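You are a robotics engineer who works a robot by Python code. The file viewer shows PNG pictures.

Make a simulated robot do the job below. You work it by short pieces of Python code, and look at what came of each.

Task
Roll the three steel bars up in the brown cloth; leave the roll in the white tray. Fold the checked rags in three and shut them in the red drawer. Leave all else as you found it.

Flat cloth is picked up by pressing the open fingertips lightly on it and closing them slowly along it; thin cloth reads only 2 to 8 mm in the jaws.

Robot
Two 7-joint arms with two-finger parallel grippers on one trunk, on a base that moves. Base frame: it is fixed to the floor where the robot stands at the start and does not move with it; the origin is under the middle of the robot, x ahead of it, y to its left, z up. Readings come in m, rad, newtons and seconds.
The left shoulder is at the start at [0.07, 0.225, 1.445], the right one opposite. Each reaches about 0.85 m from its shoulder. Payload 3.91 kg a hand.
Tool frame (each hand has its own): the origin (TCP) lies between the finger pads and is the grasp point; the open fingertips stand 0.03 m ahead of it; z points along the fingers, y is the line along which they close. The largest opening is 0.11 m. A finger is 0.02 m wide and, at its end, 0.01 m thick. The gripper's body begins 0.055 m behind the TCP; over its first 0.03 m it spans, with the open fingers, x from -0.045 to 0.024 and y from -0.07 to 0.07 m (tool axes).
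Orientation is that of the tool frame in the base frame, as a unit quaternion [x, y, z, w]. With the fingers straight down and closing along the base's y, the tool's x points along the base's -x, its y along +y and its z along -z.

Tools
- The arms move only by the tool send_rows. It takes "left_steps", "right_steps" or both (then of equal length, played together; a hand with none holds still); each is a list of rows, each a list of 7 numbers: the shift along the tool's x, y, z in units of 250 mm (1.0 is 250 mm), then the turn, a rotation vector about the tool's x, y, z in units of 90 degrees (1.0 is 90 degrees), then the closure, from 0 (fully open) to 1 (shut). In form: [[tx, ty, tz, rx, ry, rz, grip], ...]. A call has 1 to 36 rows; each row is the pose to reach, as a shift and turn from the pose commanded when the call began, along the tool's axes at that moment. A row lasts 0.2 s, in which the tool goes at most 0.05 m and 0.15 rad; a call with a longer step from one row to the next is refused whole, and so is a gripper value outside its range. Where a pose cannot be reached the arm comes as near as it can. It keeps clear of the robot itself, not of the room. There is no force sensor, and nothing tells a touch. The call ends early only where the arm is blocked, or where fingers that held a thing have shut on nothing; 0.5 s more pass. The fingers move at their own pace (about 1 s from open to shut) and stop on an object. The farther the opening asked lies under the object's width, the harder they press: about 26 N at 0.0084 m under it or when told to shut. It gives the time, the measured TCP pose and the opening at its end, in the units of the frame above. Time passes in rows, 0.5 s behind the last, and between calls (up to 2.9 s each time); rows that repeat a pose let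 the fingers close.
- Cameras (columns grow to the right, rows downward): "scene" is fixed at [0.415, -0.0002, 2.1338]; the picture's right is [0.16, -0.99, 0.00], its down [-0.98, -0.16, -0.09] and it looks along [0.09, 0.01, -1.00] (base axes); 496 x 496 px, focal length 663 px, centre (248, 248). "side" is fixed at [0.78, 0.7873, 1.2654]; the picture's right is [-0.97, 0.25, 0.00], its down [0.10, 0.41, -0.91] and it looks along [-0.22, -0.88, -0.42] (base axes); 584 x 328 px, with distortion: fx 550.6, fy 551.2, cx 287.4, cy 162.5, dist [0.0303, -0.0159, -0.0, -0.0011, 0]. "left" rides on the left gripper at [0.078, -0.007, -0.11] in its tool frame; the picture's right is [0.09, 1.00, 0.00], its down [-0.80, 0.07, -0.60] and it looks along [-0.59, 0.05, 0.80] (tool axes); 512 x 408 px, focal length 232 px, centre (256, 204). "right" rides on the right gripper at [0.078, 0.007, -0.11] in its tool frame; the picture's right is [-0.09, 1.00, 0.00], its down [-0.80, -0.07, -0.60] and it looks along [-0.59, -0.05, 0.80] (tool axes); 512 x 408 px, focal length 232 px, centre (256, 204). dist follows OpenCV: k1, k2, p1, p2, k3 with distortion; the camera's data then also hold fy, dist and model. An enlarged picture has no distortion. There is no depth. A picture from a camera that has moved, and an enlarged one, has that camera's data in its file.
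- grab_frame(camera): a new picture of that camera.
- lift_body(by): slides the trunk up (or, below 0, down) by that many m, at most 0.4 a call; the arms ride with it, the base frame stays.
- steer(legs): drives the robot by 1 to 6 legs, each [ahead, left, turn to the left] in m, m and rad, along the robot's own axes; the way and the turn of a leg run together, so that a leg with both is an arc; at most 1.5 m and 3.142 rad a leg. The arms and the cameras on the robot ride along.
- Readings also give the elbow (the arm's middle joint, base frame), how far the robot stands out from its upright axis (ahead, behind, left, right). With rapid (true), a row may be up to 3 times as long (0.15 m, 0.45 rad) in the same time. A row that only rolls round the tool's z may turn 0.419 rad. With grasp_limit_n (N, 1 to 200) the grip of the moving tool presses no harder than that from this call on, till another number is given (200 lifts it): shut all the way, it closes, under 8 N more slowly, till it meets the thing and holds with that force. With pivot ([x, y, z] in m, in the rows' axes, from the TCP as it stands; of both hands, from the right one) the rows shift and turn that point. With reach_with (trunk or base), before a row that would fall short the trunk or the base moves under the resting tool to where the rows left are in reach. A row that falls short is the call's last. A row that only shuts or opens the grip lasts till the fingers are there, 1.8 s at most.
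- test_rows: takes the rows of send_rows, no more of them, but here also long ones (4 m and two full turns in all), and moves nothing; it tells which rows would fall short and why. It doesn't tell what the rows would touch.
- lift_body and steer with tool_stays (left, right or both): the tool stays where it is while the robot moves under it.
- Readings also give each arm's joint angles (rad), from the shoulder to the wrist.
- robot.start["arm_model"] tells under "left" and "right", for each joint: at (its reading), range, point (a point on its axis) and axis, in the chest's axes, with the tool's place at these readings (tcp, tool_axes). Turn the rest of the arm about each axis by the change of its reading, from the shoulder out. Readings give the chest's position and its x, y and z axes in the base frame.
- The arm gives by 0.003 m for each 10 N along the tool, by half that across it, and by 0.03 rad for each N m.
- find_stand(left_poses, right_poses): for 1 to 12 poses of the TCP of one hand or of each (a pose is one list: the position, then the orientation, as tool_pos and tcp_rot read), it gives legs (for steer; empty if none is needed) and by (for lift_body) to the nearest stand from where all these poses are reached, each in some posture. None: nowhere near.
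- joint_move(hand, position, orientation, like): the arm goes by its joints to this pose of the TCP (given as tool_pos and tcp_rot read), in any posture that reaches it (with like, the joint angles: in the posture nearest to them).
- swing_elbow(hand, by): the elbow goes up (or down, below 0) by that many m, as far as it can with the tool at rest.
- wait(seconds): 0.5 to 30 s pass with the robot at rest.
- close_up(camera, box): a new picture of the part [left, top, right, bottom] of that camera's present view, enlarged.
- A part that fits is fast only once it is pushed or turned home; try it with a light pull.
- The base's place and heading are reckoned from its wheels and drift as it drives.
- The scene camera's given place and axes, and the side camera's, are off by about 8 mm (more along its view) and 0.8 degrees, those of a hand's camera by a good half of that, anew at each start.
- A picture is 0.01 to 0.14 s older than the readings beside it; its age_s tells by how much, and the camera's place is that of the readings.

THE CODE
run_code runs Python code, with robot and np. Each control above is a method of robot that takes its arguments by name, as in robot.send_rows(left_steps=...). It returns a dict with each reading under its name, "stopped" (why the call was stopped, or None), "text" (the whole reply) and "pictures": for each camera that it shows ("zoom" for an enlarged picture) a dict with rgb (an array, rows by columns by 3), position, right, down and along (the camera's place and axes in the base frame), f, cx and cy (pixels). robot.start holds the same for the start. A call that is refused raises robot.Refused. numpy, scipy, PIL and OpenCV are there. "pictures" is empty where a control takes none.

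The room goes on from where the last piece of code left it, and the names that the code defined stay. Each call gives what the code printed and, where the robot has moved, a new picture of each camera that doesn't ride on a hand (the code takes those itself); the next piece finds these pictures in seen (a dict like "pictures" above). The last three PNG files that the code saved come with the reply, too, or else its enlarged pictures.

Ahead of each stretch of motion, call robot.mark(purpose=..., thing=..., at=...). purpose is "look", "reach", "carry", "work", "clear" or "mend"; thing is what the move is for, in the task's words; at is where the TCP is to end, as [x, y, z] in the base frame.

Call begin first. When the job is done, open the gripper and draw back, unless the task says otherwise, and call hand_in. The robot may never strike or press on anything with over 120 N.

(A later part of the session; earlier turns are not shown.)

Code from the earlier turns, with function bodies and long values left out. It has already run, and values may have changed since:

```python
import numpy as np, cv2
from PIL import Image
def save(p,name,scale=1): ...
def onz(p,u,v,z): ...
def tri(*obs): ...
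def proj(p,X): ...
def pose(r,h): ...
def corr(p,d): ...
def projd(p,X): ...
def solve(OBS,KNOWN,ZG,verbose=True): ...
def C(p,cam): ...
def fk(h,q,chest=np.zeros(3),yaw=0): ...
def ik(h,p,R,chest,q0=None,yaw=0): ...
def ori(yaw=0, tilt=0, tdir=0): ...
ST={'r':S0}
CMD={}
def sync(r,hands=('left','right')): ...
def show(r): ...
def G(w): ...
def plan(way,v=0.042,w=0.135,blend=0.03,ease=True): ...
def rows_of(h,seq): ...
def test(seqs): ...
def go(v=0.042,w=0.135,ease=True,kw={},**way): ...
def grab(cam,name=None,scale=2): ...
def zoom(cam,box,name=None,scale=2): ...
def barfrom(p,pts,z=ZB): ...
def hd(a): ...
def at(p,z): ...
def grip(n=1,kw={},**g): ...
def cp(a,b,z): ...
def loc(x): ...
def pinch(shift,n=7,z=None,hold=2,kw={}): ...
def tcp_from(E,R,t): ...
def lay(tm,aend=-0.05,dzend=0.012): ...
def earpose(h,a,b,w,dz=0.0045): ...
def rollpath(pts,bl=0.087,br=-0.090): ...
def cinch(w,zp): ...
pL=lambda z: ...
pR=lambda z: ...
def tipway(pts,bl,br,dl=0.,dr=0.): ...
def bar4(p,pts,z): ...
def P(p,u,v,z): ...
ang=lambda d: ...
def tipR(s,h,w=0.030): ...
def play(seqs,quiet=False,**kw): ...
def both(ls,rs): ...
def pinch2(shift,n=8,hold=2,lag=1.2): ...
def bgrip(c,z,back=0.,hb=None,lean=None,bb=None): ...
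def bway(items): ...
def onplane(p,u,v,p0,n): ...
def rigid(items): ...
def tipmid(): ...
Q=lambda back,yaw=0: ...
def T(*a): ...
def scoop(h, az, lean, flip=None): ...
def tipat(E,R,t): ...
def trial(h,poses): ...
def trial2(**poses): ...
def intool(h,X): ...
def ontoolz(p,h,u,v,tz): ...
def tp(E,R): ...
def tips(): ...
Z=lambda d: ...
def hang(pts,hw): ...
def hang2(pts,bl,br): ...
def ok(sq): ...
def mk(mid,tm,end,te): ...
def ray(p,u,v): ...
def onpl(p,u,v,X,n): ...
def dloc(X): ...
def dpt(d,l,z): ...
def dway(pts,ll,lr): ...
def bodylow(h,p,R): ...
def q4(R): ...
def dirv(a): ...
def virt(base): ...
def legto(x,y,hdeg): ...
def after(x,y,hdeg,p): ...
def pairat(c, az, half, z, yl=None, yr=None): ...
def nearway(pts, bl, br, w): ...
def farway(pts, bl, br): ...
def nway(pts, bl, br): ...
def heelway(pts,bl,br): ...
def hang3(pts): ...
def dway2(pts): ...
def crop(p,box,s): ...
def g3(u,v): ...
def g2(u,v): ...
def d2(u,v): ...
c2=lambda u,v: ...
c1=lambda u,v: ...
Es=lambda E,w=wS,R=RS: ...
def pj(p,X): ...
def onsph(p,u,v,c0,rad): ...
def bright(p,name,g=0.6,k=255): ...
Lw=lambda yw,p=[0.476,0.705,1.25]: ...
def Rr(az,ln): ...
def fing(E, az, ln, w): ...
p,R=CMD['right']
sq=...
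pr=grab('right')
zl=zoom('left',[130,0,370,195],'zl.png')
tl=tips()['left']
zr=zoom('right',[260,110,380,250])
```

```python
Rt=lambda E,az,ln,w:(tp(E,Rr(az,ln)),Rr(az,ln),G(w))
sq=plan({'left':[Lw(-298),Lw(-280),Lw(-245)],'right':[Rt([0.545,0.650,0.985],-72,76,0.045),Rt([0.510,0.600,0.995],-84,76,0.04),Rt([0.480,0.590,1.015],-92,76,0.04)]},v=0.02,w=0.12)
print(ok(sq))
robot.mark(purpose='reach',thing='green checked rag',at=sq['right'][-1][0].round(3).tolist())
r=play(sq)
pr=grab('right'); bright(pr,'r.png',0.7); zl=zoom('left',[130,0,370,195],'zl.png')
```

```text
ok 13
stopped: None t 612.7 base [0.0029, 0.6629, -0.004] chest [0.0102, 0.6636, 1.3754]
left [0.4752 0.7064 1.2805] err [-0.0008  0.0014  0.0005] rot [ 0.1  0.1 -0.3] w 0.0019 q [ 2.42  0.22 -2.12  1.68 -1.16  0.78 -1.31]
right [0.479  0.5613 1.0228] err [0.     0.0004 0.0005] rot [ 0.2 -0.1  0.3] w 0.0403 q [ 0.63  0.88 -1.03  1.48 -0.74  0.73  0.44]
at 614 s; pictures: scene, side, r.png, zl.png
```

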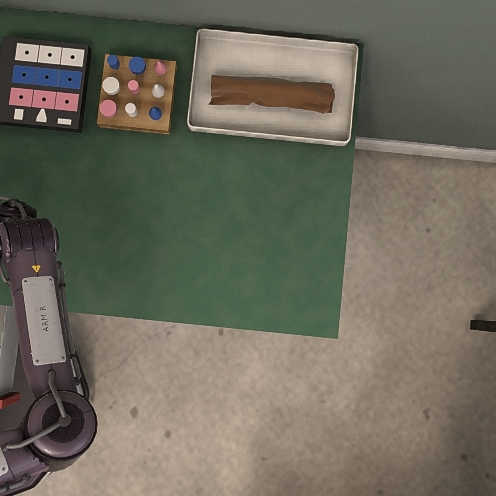

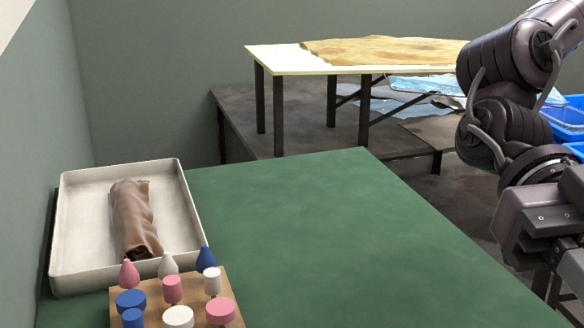

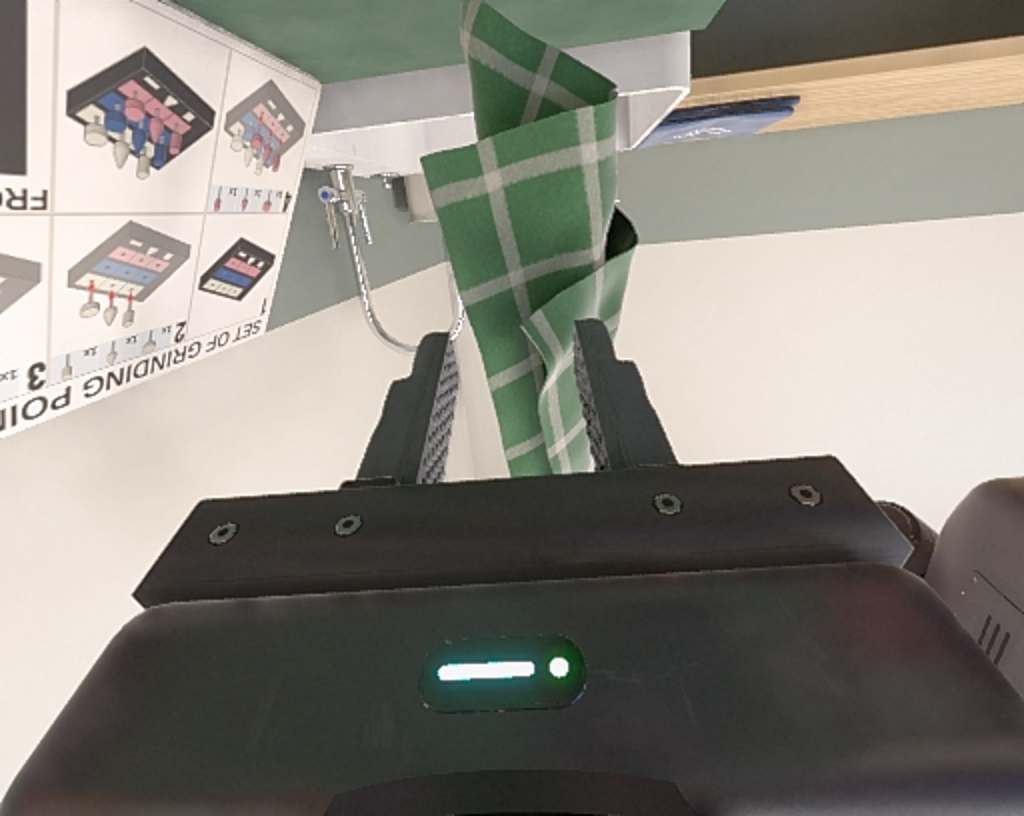

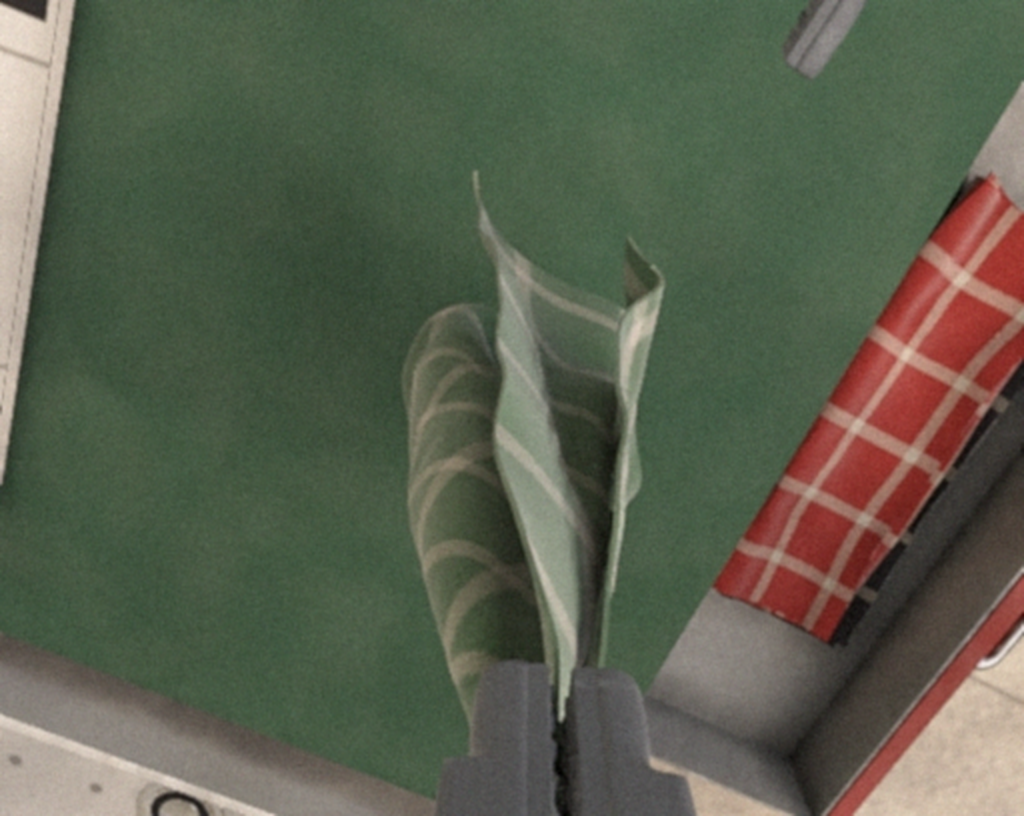

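```python
zr=zoom('right',[235,120,325,230],'zr.png'); z5=zoom('left',[255,45,305,105],'z5.png')
print('D',T((zl,630,237),(pr,520,324)))
```

```text
D (array([0.4771, 0.6528, 1.0211]), [0.0032, 0.0032])
at 617 s; pictures: zr.png, z5.png
```

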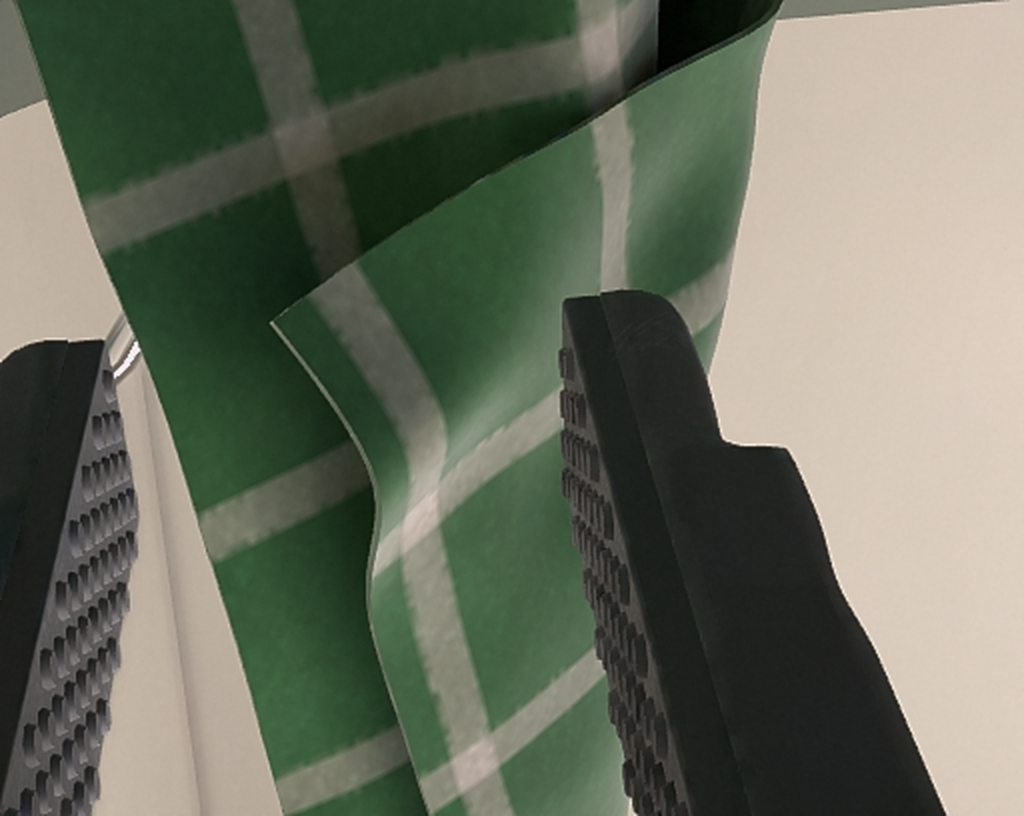

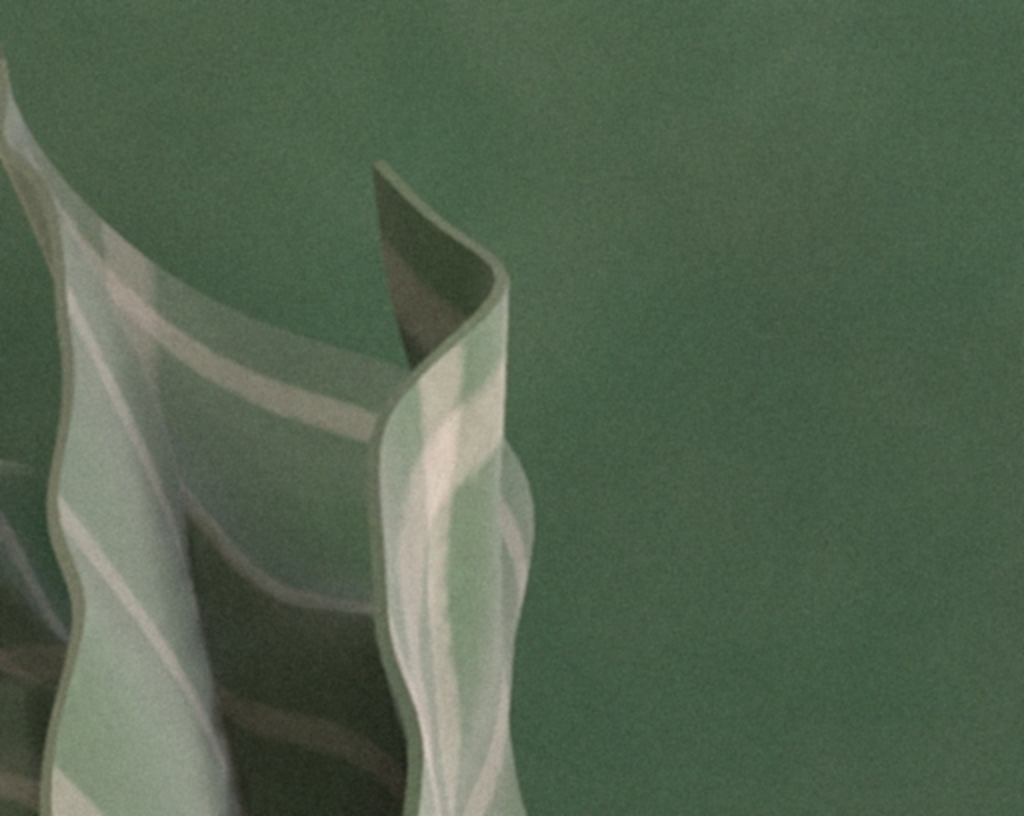

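```python
pts={'D':((379,163),(272,322)),'st_a':((461,345),(376,542)),'st_b':((420,378),(372,583)),'long6':((386,245),(308,298)),'long14':((408,355),(357,262)),'X':((440,465),(420,520))}
Q={}
for k,(a,b) in pts.items():
    Q[k],res=T((z5,)+a,(zr,)+b); print(k,Q[k],res,intool('right',Q[k]))
e=Q['st_a']-Q['D']; l=Q['long14']-Q['D']
print('edge',(e/np.linalg.norm(e)).round(2),np.linalg.norm(e).round(4),'long',(l/np.linalg.norm(l)).round(2),np.linalg.norm(l).round(4))
p,R=pose(ST['r'],'right'); 
for s_ in (1,-1): print(pj(zl,p+R.apply([-0.01,s_*0.020,0.03])))
pl=grab('left','l.png')
```

```text
D [0.4878 0.6578 1.0227] [0.005, 0.005] [-0.023  -0.006   0.0939]
st_a [0.4771 0.6648 1.0568] [0.0051, 0.0051] [-0.0578  0.0048  0.0923]
st_b [0.4791 0.6683 1.0642] [0.0044, 0.0044] [-0.0658  0.0029  0.0939]
long6 [0.4834 0.6634 1.0212] [0.0049, 0.0049] [-0.0229 -0.0014  0.0996]
long14 [0.4766 0.6707 1.0185] [0.0053, 0.0053] [-0.022   0.0056  0.1071]
X [0.4723 0.674  1.0571] [0.0038, 0.0038] [-0.0602  0.0099  0.101 ]
edge [-0.29  0.19  0.94] 0.0364 long [-0.64  0.73 -0.24] 0.0176
[786.  54.]
[673. -46.]
at 617 s; pictures: l.png
```

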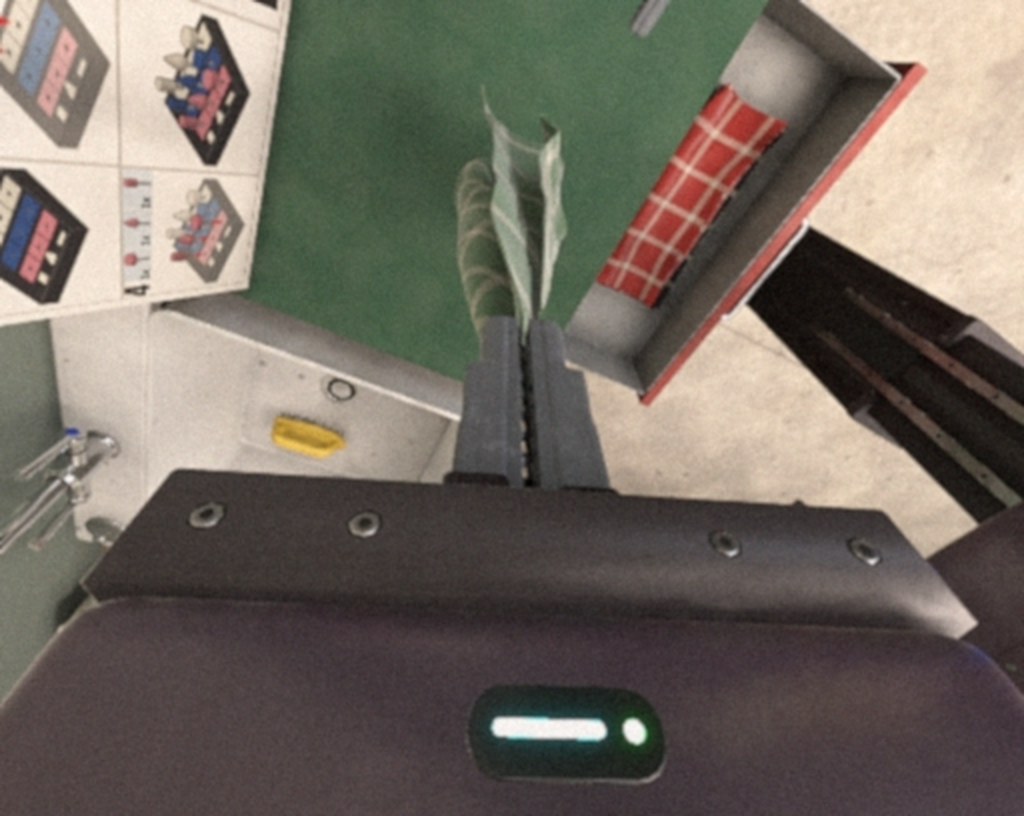

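```python
ims=[]
for i in range(6):
    q=robot.grab_frame(camera='right'); print(q['text'][:60].replace('\n',' '))
    ims.append(np.array(crop(q['pictures']['right'],(215,120,315,220),3)))
Image.fromarray(np.vstack([np.hstack(ims[:3]),np.hstack(ims[3:])])).save('m.png')
```

```text
taken
taken
taken
taken
taken
taken
at 617 s; pictures: m.png
```

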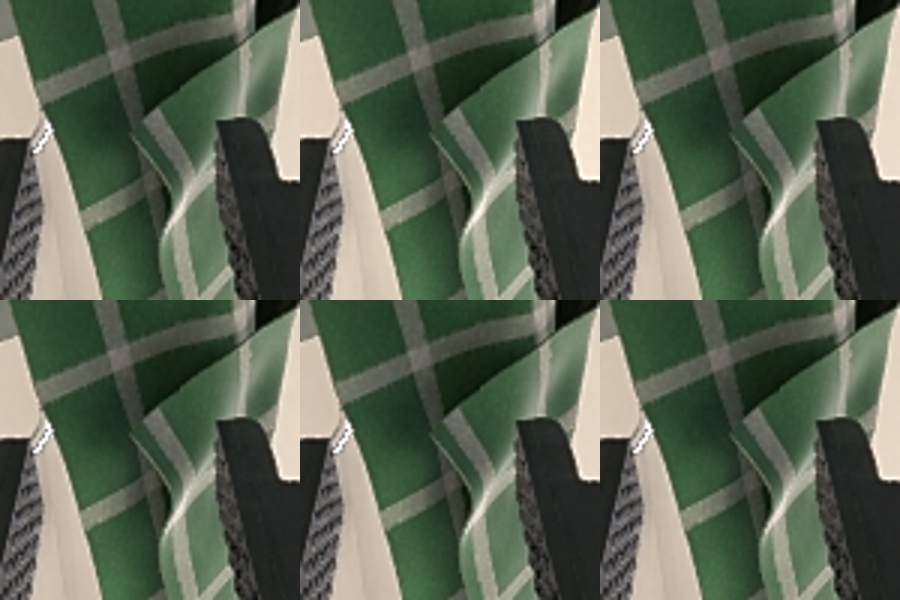

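```python
zr=zoom('right',[215,120,340,220],'zr.png'); z5=zoom('left',[245,45,315,101],'z5.png')
```

```text
at 617 s; pictures: zr.png, z5.png
```

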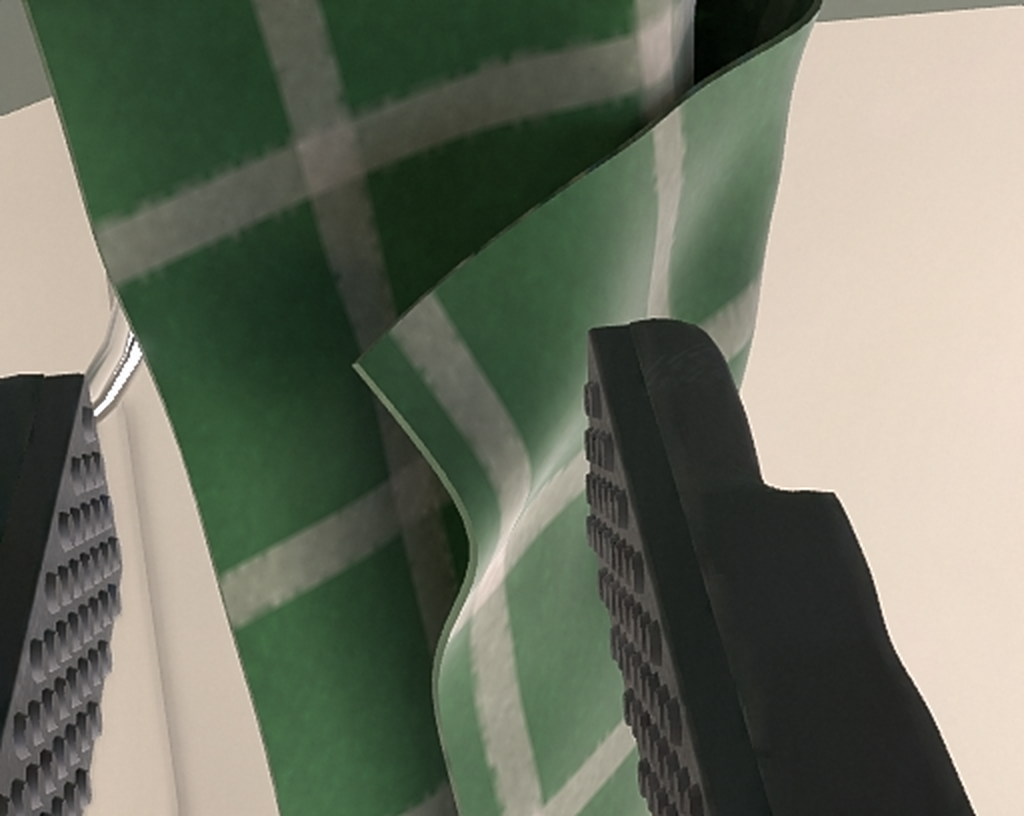

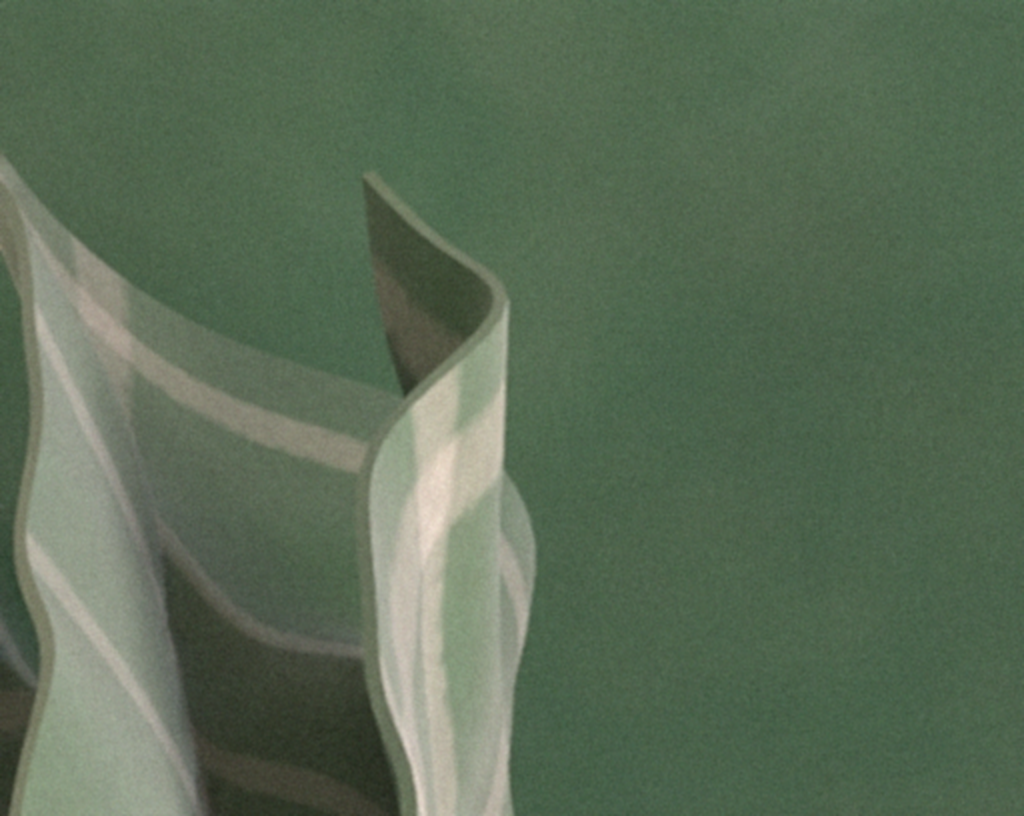

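```python
pts={'D':((369,175),(356,365)),'st_a':((456,371),(470,590)),'st_b':((410,408),(452,638)),'long6':((375,263),(392,333)),'long14':((400,380),(433,294))}
for k,(a,b) in pts.items():
    Q[k],res=T((z5,)+a,(zr,)+b); print(k,Q[k],res,intool('right',Q[k]))
e=Q['st_a']-Q['D']; l=Q['long14']-Q['D']
print('edge',(e/np.linalg.norm(e)).round(2),np.linalg.norm(e).round(4),'long',(l/np.linalg.norm(l)).round(2),np.linalg.norm(l).round(4))
Rg=Rr(-76,76)
Eg=Q['D']+Rg.apply([-0.012,0.003,0.0])
sq=plan({'right':[(tp(Eg+Rg.apply([0,0,-0.02]),Rg),Rg,G(0.036)),(tp(Eg+Rg.apply([0,0,0.011]),Rg),Rg,G(0.036))]},v=[0.02,0.012])
print(ok(sq),Eg.round(4))
```

```text
D [0.4828 0.6582 1.0245] [0.0002, 0.0002] [-0.0248 -0.001   0.0937]
st_a [0.4714 0.6651 1.0561] [0.0004, 0.0004] [-0.0571  0.0105  0.0926]
st_b [0.4743 0.6687 1.0639] [0.0005, 0.0005] [-0.0656  0.0077  0.0943]
long6 [0.4785 0.6638 1.0222] [0.0002, 0.0002] [-0.0239  0.0035  0.0996]
long14 [0.4723 0.6708 1.0194] [0.0009, 0.0009] [-0.0229  0.0099  0.1069]
edge [-0.33  0.2   0.92] 0.0343 long [-0.61  0.73 -0.3 ] 0.0172
ok 8 [0.4792 0.6603 1.0361]
at 617 s; pictures: scene, side
```

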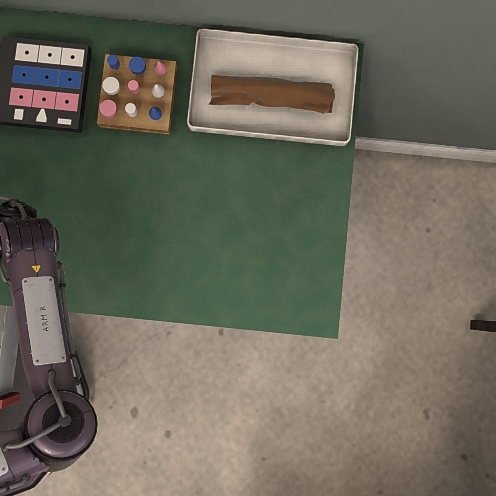

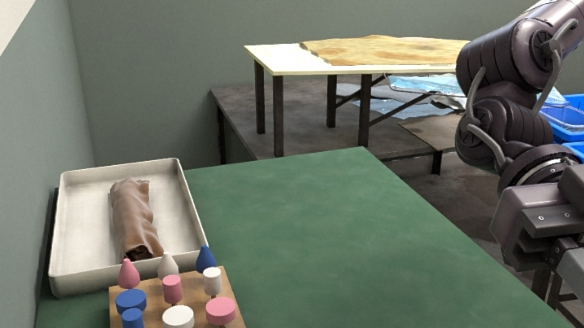

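```python
Eg=Q['D']+Rg.apply([-0.012,0.004,0.0])
sq=plan({'right':[(tp(Eg+Rg.apply([0,0,-0.02]),Rg),Rg,G(0.038)),(tp(Eg+Rg.apply([0,0,0.011]),Rg),Rg,G(0.038))]},v=[0.02,0.012])
robot.mark(purpose='reach',thing='green checked rag',at=sq['right'][-1][0].round(3).tolist())
r=play(sq)
zr=zoom('right',[180,110,340,238],'zr.png'); z5=zoom('left',[235,25,335,105],'z5.png')
```

```text
stopped: None t 619.2 base [0.0029, 0.6629, -0.004] chest [0.0107, 0.6641, 1.3754]
left [0.4753 0.7066 1.2805] err [-0.0007  0.0016  0.0005] rot [ 0.1  0.1 -0.1] w 0.0019 q [ 2.42  0.22 -2.12  1.68 -1.16  0.78 -1.31]
right [0.4825 0.6432 1.0411] err [-0.0002  0.001   0.0004] rot [ 0.2  0.1 -0.1] w 0.0372 q [ 0.91  0.62 -1.24  1.27 -0.95  0.82  0.33]
at 619 s; pictures: scene, side, zr.png, z5.png
```

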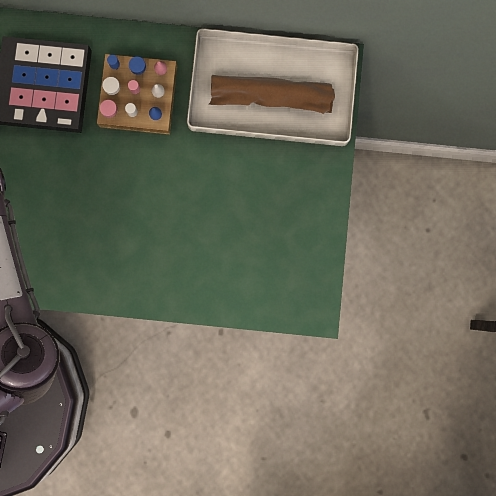

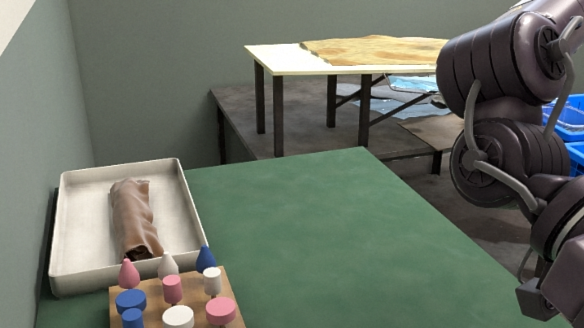

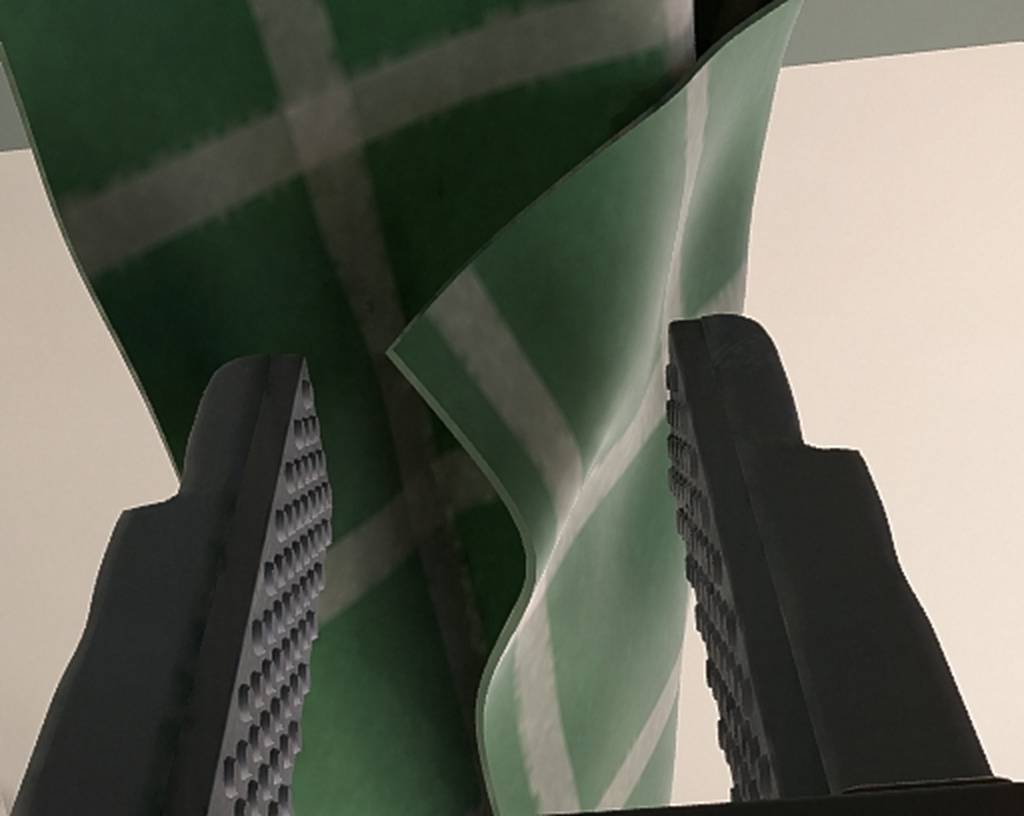

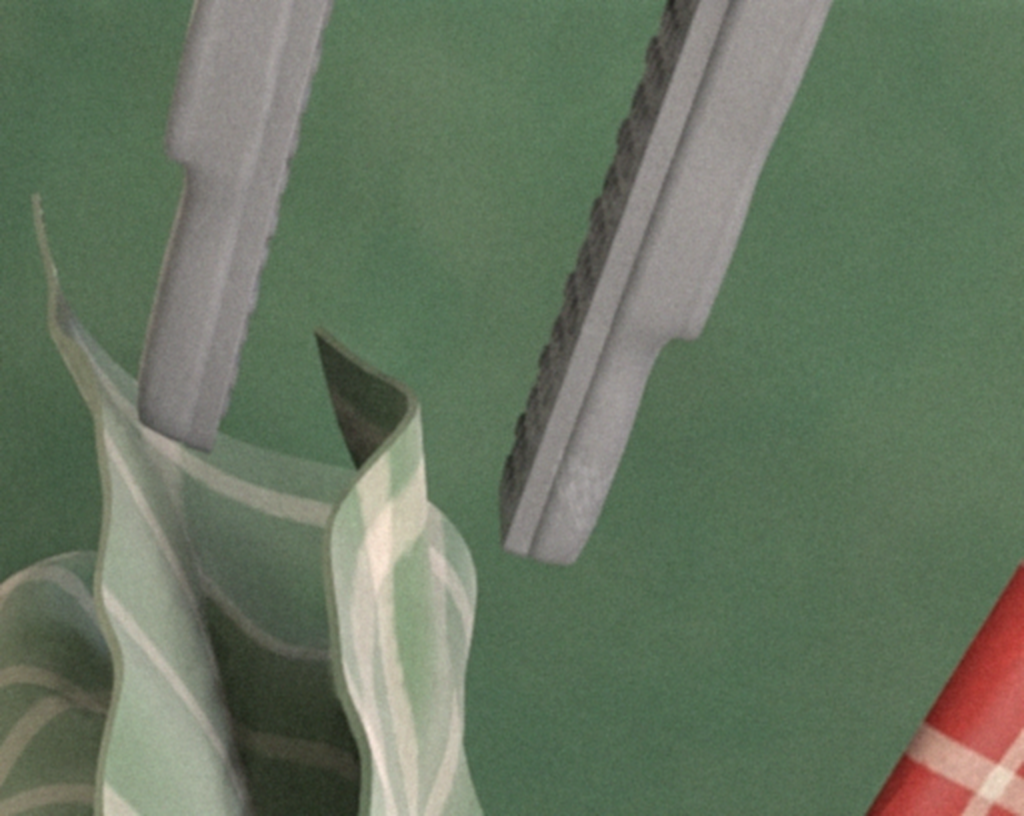

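```python
for k,(a,b) in {'D':((318,333),(390,352)),'st_a':((385,452),(524,600)),'long14':((352,455),(470,268))}.items():
    X,res=T((z5,)+a,(zr,)+b); print(k,res,intool('right',X))
D_=intool('right',T((z5,318,333),(zr,390,352))[0])
if 0.012<D_[2]<0.024 and 0.006<D_[0]<0.017:
    robot.mark(purpose='reach',thing='green checked rag',at=CMD['right'][0].round(3).tolist())
    r=pinch2({'right':Rg.apply([0,0,0.002])},n=5,hold=2,lag=0.5)
    zr=zoom('right',[180,110,340,238],'zr.png'); z5=zoom('left',[235,25,335,105],'z5.png')
```

```text
D [0.0003, 0.0003] [ 0.0127 -0.009   0.0207]
st_a [0.0008, 0.0008] [-0.0185  0.0012  0.0206]
long14 [0.0001, 0.0001] [ 0.0148 -0.0006  0.0339]
stopped: None t 622.1 base [0.0029, 0.6629, -0.004] chest [0.0106, 0.664, 1.3754]
left [0.4752 0.7065 1.2805] err [-0.0008  0.0015  0.0005] rot [ 0.1  0.1 -0.3] w 0.0019 q [ 2.42  0.22 -2.12  1.68 -1.16  0.78 -1.31]
right [0.4822 0.6448 1.0413] err [-0.      0.0008  0.001 ] rot [ 0.  -0.1 -0.1] w 0.0019 q [ 0.91  0.62 -1.24  1.28 -0.95  0.81  0.33]
at 622 s; pictures: scene, side, zr.png, z5.png
```

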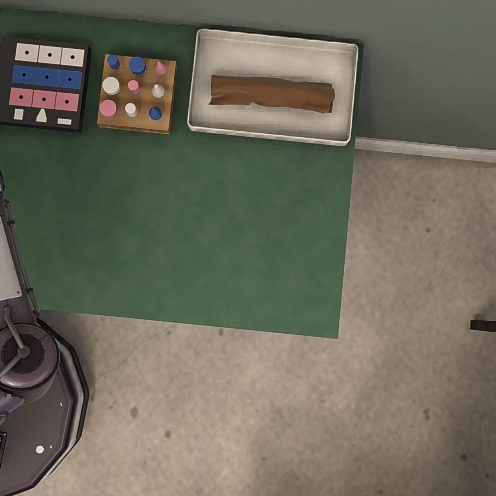

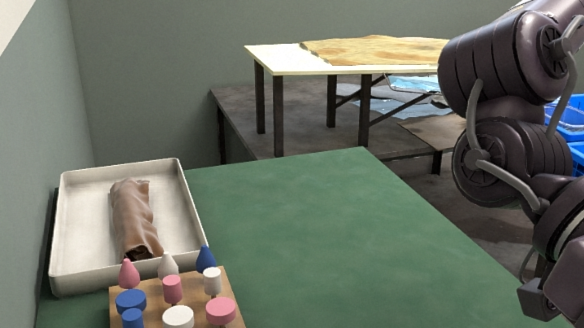

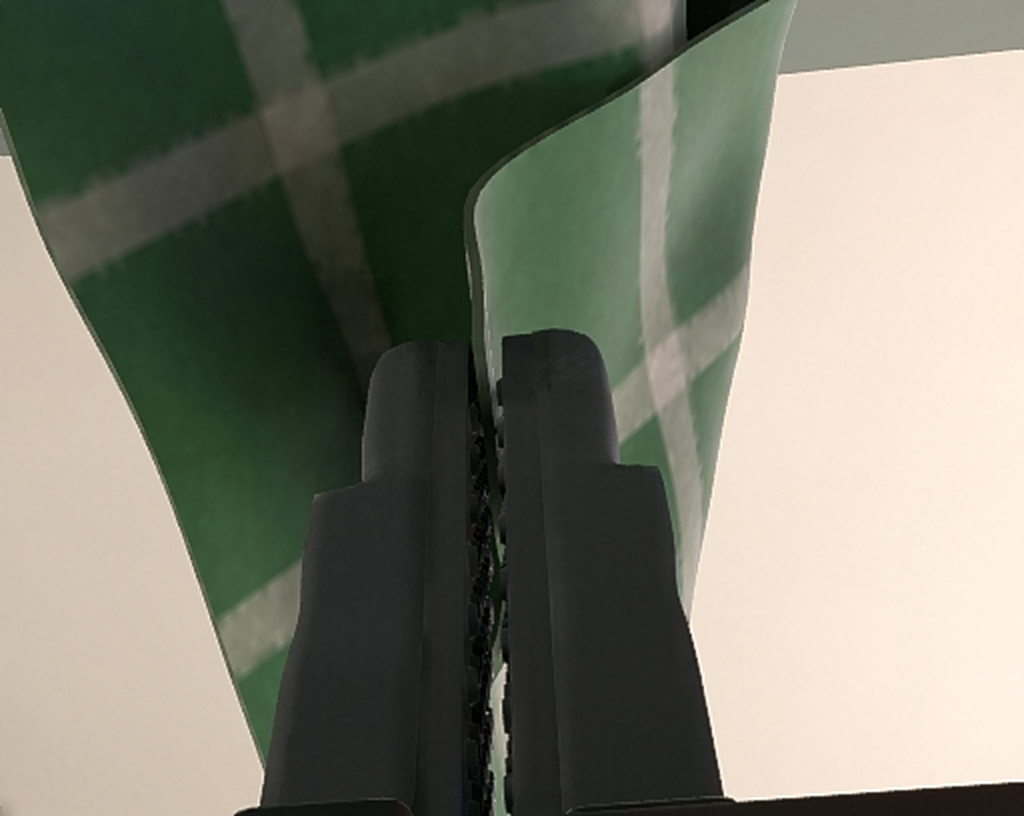

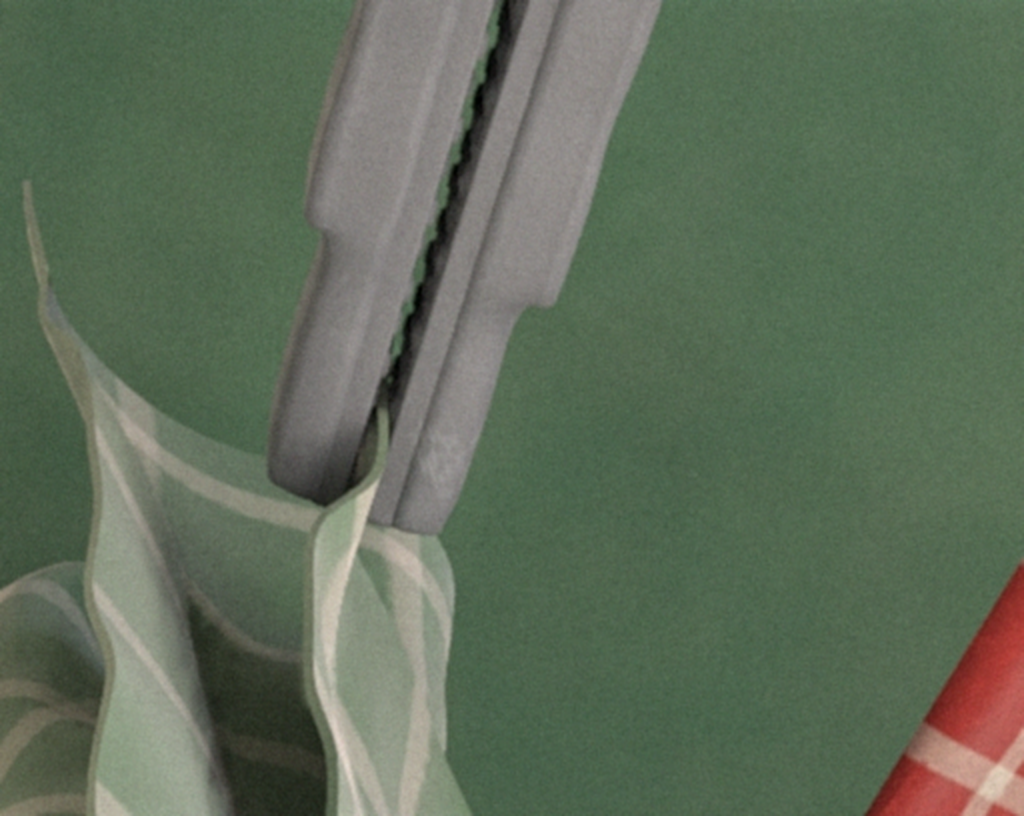

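```python
Rt2=lambda E,az,ln,yw:(tp(E,ori(yw,ln,az)),ori(yw,ln,az),None)
way={'left':[Lw(-195,[0.472,0.715,1.25]),Lw(-142,[0.465,0.745,1.228]),Lw(-104,[0.458,0.775,1.195]),Lw(-90,[0.455,0.786,1.180])],
     'right':[Rt2([0.472,0.630,1.055],-82,62,98),Rt2([0.465,0.578,1.095],-88,38,92),Rt2([0.458,0.548,1.155],-90,12,90),Rt2([0.455,0.540,1.180],-90,0,90)]}
sq=plan(way,v=0.03,w=0.14)
t=ok(sq); print(t)
print([round(float(np.linalg.norm((a[0]+a[1].apply([0,0,0.03]))-(b[0]+b[1].apply([0,0,0.03])))),3) for a,b in zip(sq['left'],sq['right'])])
if t.startswith('ok'):
    robot.mark(purpose='carry',thing='green checked rag',at=sq['right'][-1][0].round(3).tolist())
    r=play(sq)
    pl=grab('left','l.png'); pr=grab('right','r.png')
```

```text
ok 22
[0.219, 0.217, 0.216, 0.214, 0.214, 0.213, 0.212, 0.211, 0.209, 0.207, 0.207, 0.208, 0.209, 0.212, 0.212, 0.213, 0.216, 0.221, 0.228, 0.236, 0.243, 0.246]
stopped: None t 628.0 base [0.0029, 0.6629, -0.004] chest [0.0104, 0.6649, 1.376]
left [0.4548 0.7872 1.2105] err [-0.0002  0.0012  0.0005] rot [-0.2 -0.  -0.2] w 0.0019 q [ 2.27  0.53 -2.1   1.93 -1.22  0.5   1.33]
right [0.4545 0.5415 1.2108] err [-0.0005  0.0015  0.0008] rot [ 0.  -0.2  0.2] w 0.0019 q [ 2.06  0.58 -1.83  1.88 -1.46  0.38  1.26]
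at 629 s; pictures: scene, side, l.png, r.png
```

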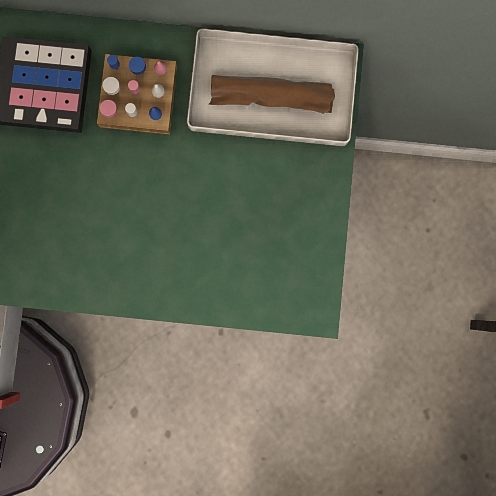

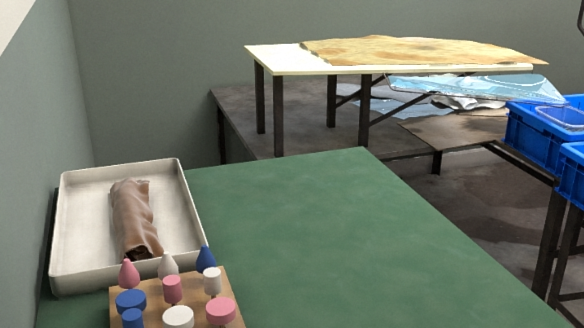

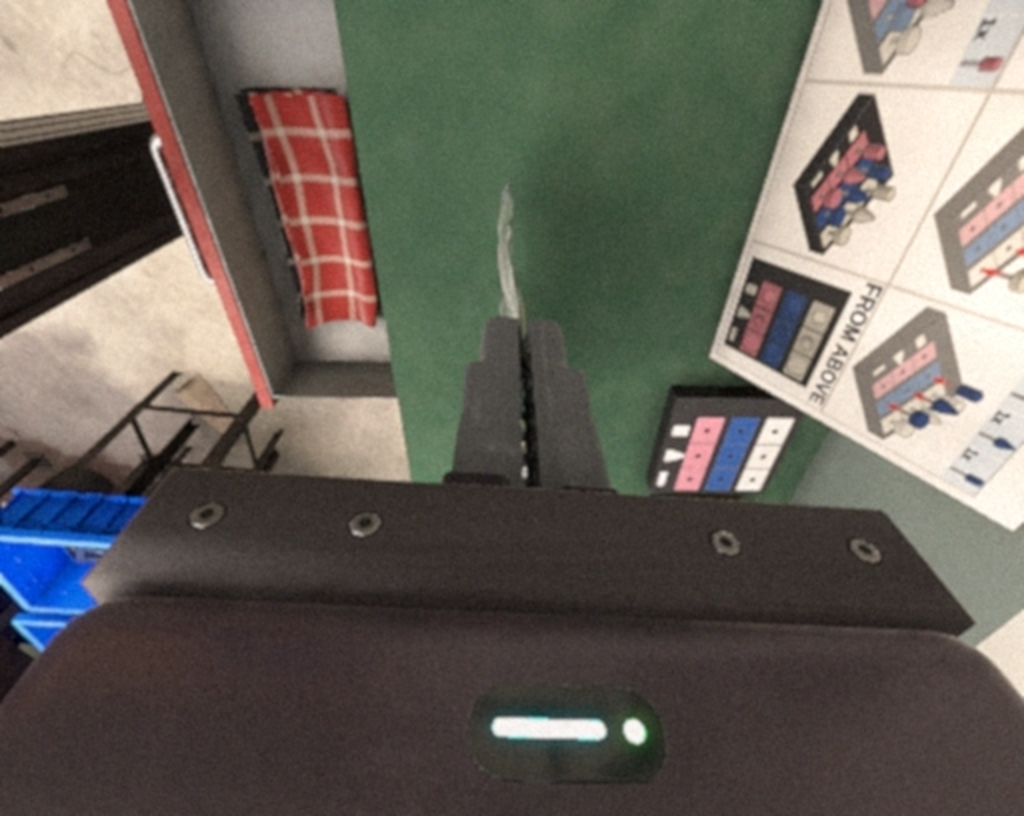

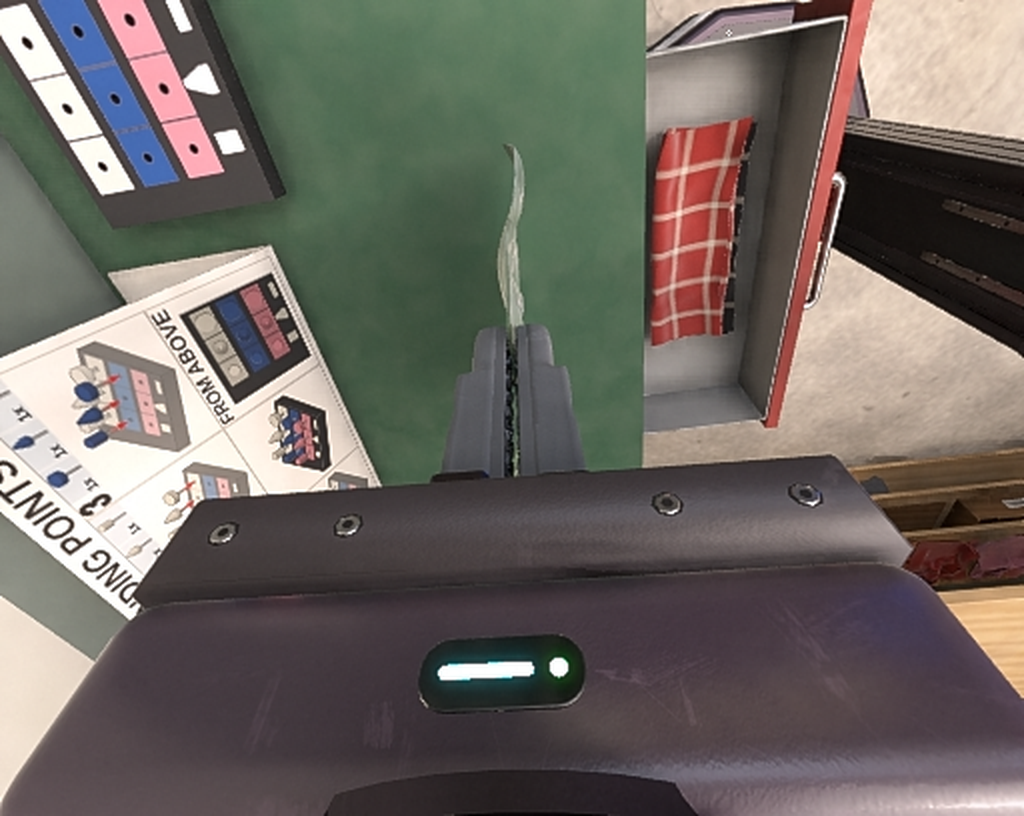

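```python
zsl=zoom('left',[100,35,215,175],'zl.png'); zsr=zoom('right',[305,50,400,185],'zr.png')
legs=[legto(0.046,0.212,0.0)]; print(legs)
robot.mark(purpose='carry',thing='green checked rag',at=after(0.046,0.212,0,CMD['right'][0]).round(3).tolist())
r=robot.steer(legs=legs); sync(r); print(r['stopped'],r['robot x, y, heading'],r['left_gripper_width'],r['right_gripper_width'],tips())
```

```text
[[0.04400174253332035, -0.4508131987998395, 0.004]]
None [0.0495, 0.1997, 0.004] 0.0019 0.0019 {'left': array([0.4978, 0.323 , 1.1804]), 'right': array([0.4994, 0.0774, 1.1806])}
at 632 s; pictures: scene, side, zl.png, zr.png
```

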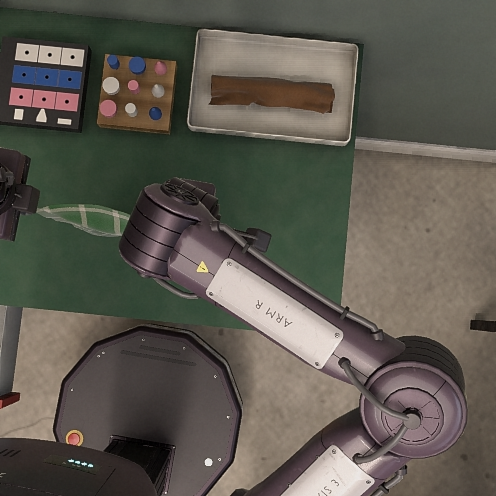

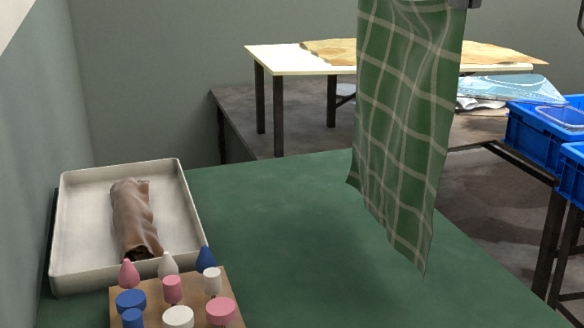

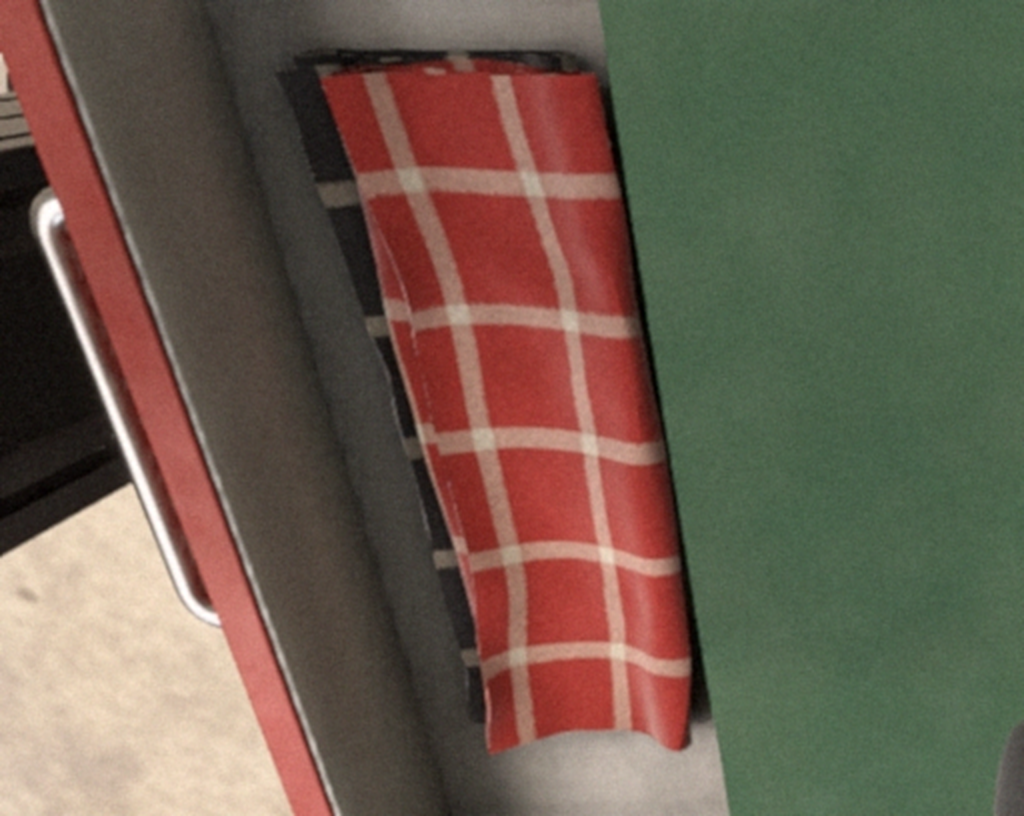

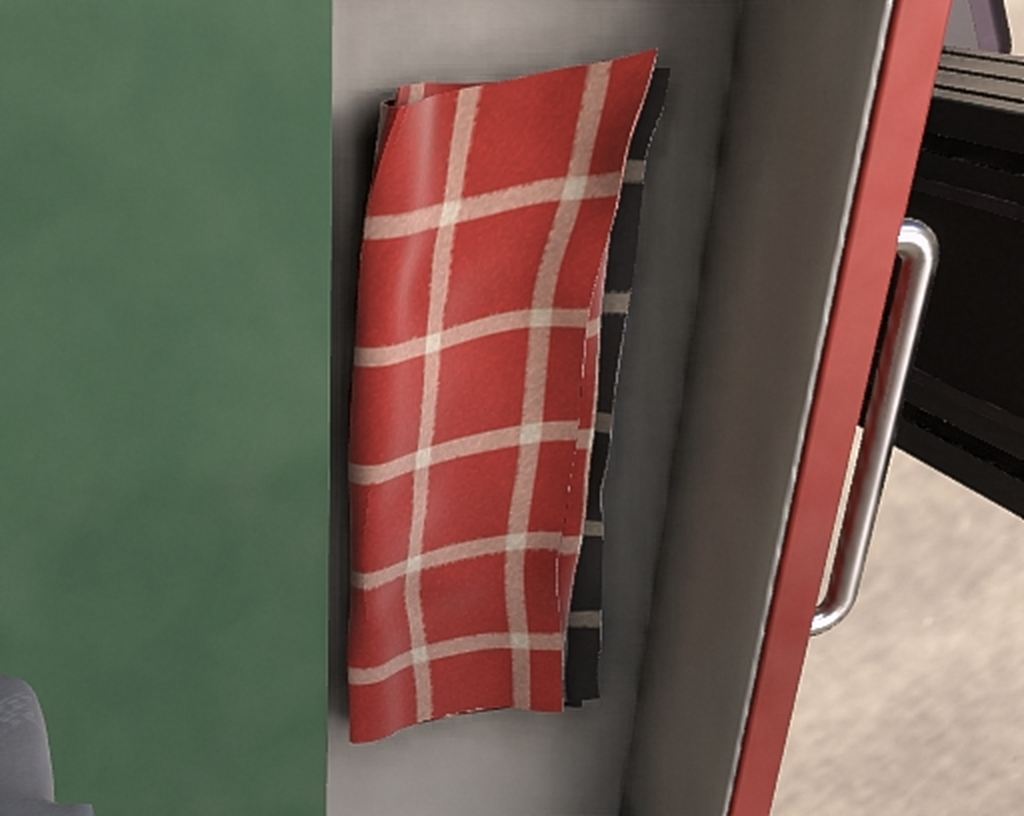

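```python
for a,b in (((411,181),(518,641)),((532,185),(419,657)),((457,314),(517,541)),((571,321),(414,564)),((483,440),(531,432)),((589,443),(423,458)),((511,555),(540,317)),((606,555),(433,343)),((517,657),(574,188)),((619,651),(450,212)),((324,77),(563,711)),((490,753),(657,49)),((598,74),(352,743))):
    X,res=T((zsl,)+a,(zsr,)+b); print(dloc(X).round(4),res)
sd=grab('side'); zs=zoom('side',[300,0,520,328],'zs.png'); pl=grab('left'); pr=grab('right')
zl=zoom('left',[215,60,295,170],'zl.png'); zr=zoom('right',[215,55,295,170],'zr.png')
print({h:loc(t).round(4) for h,t in tips().items()})
```

```text
[-0.1139  0.0937  0.7051] [0.0025, 0.0025]
[-0.0669  0.0934  0.7071] [0.0021, 0.0021]
[-0.1109  0.0456  0.6996] [0.0022, 0.0022]
[-0.062   0.0454  0.7079] [0.0018, 0.0018]
[-0.1124 -0.0041  0.7003] [0.0022, 0.0022]
[-0.0642 -0.0027  0.7072] [0.0021, 0.0021]
[-0.1104 -0.0531  0.7043] [0.0024, 0.0024]
[-0.0659 -0.051   0.7083] [0.0023, 0.0023]
[-0.1177 -0.1008  0.7075] [0.0024, 0.0024]
[-0.0711 -0.099   0.703 ] [0.0018, 0.0018]
[-0.1326  0.1277  0.7171] [0.0013, 0.0013]
[-0.1377 -0.1454  0.7194] [0.002, 0.002]
[-0.033   0.1302  0.7151] [0.0009, 0.0009]
{'left': array([-0.0033,  0.1133,  1.1804]), 'right': array([-0.0124, -0.1322,  1.1806])}
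at 633 s; pictures: zs.png, zl.png, zr.png
```

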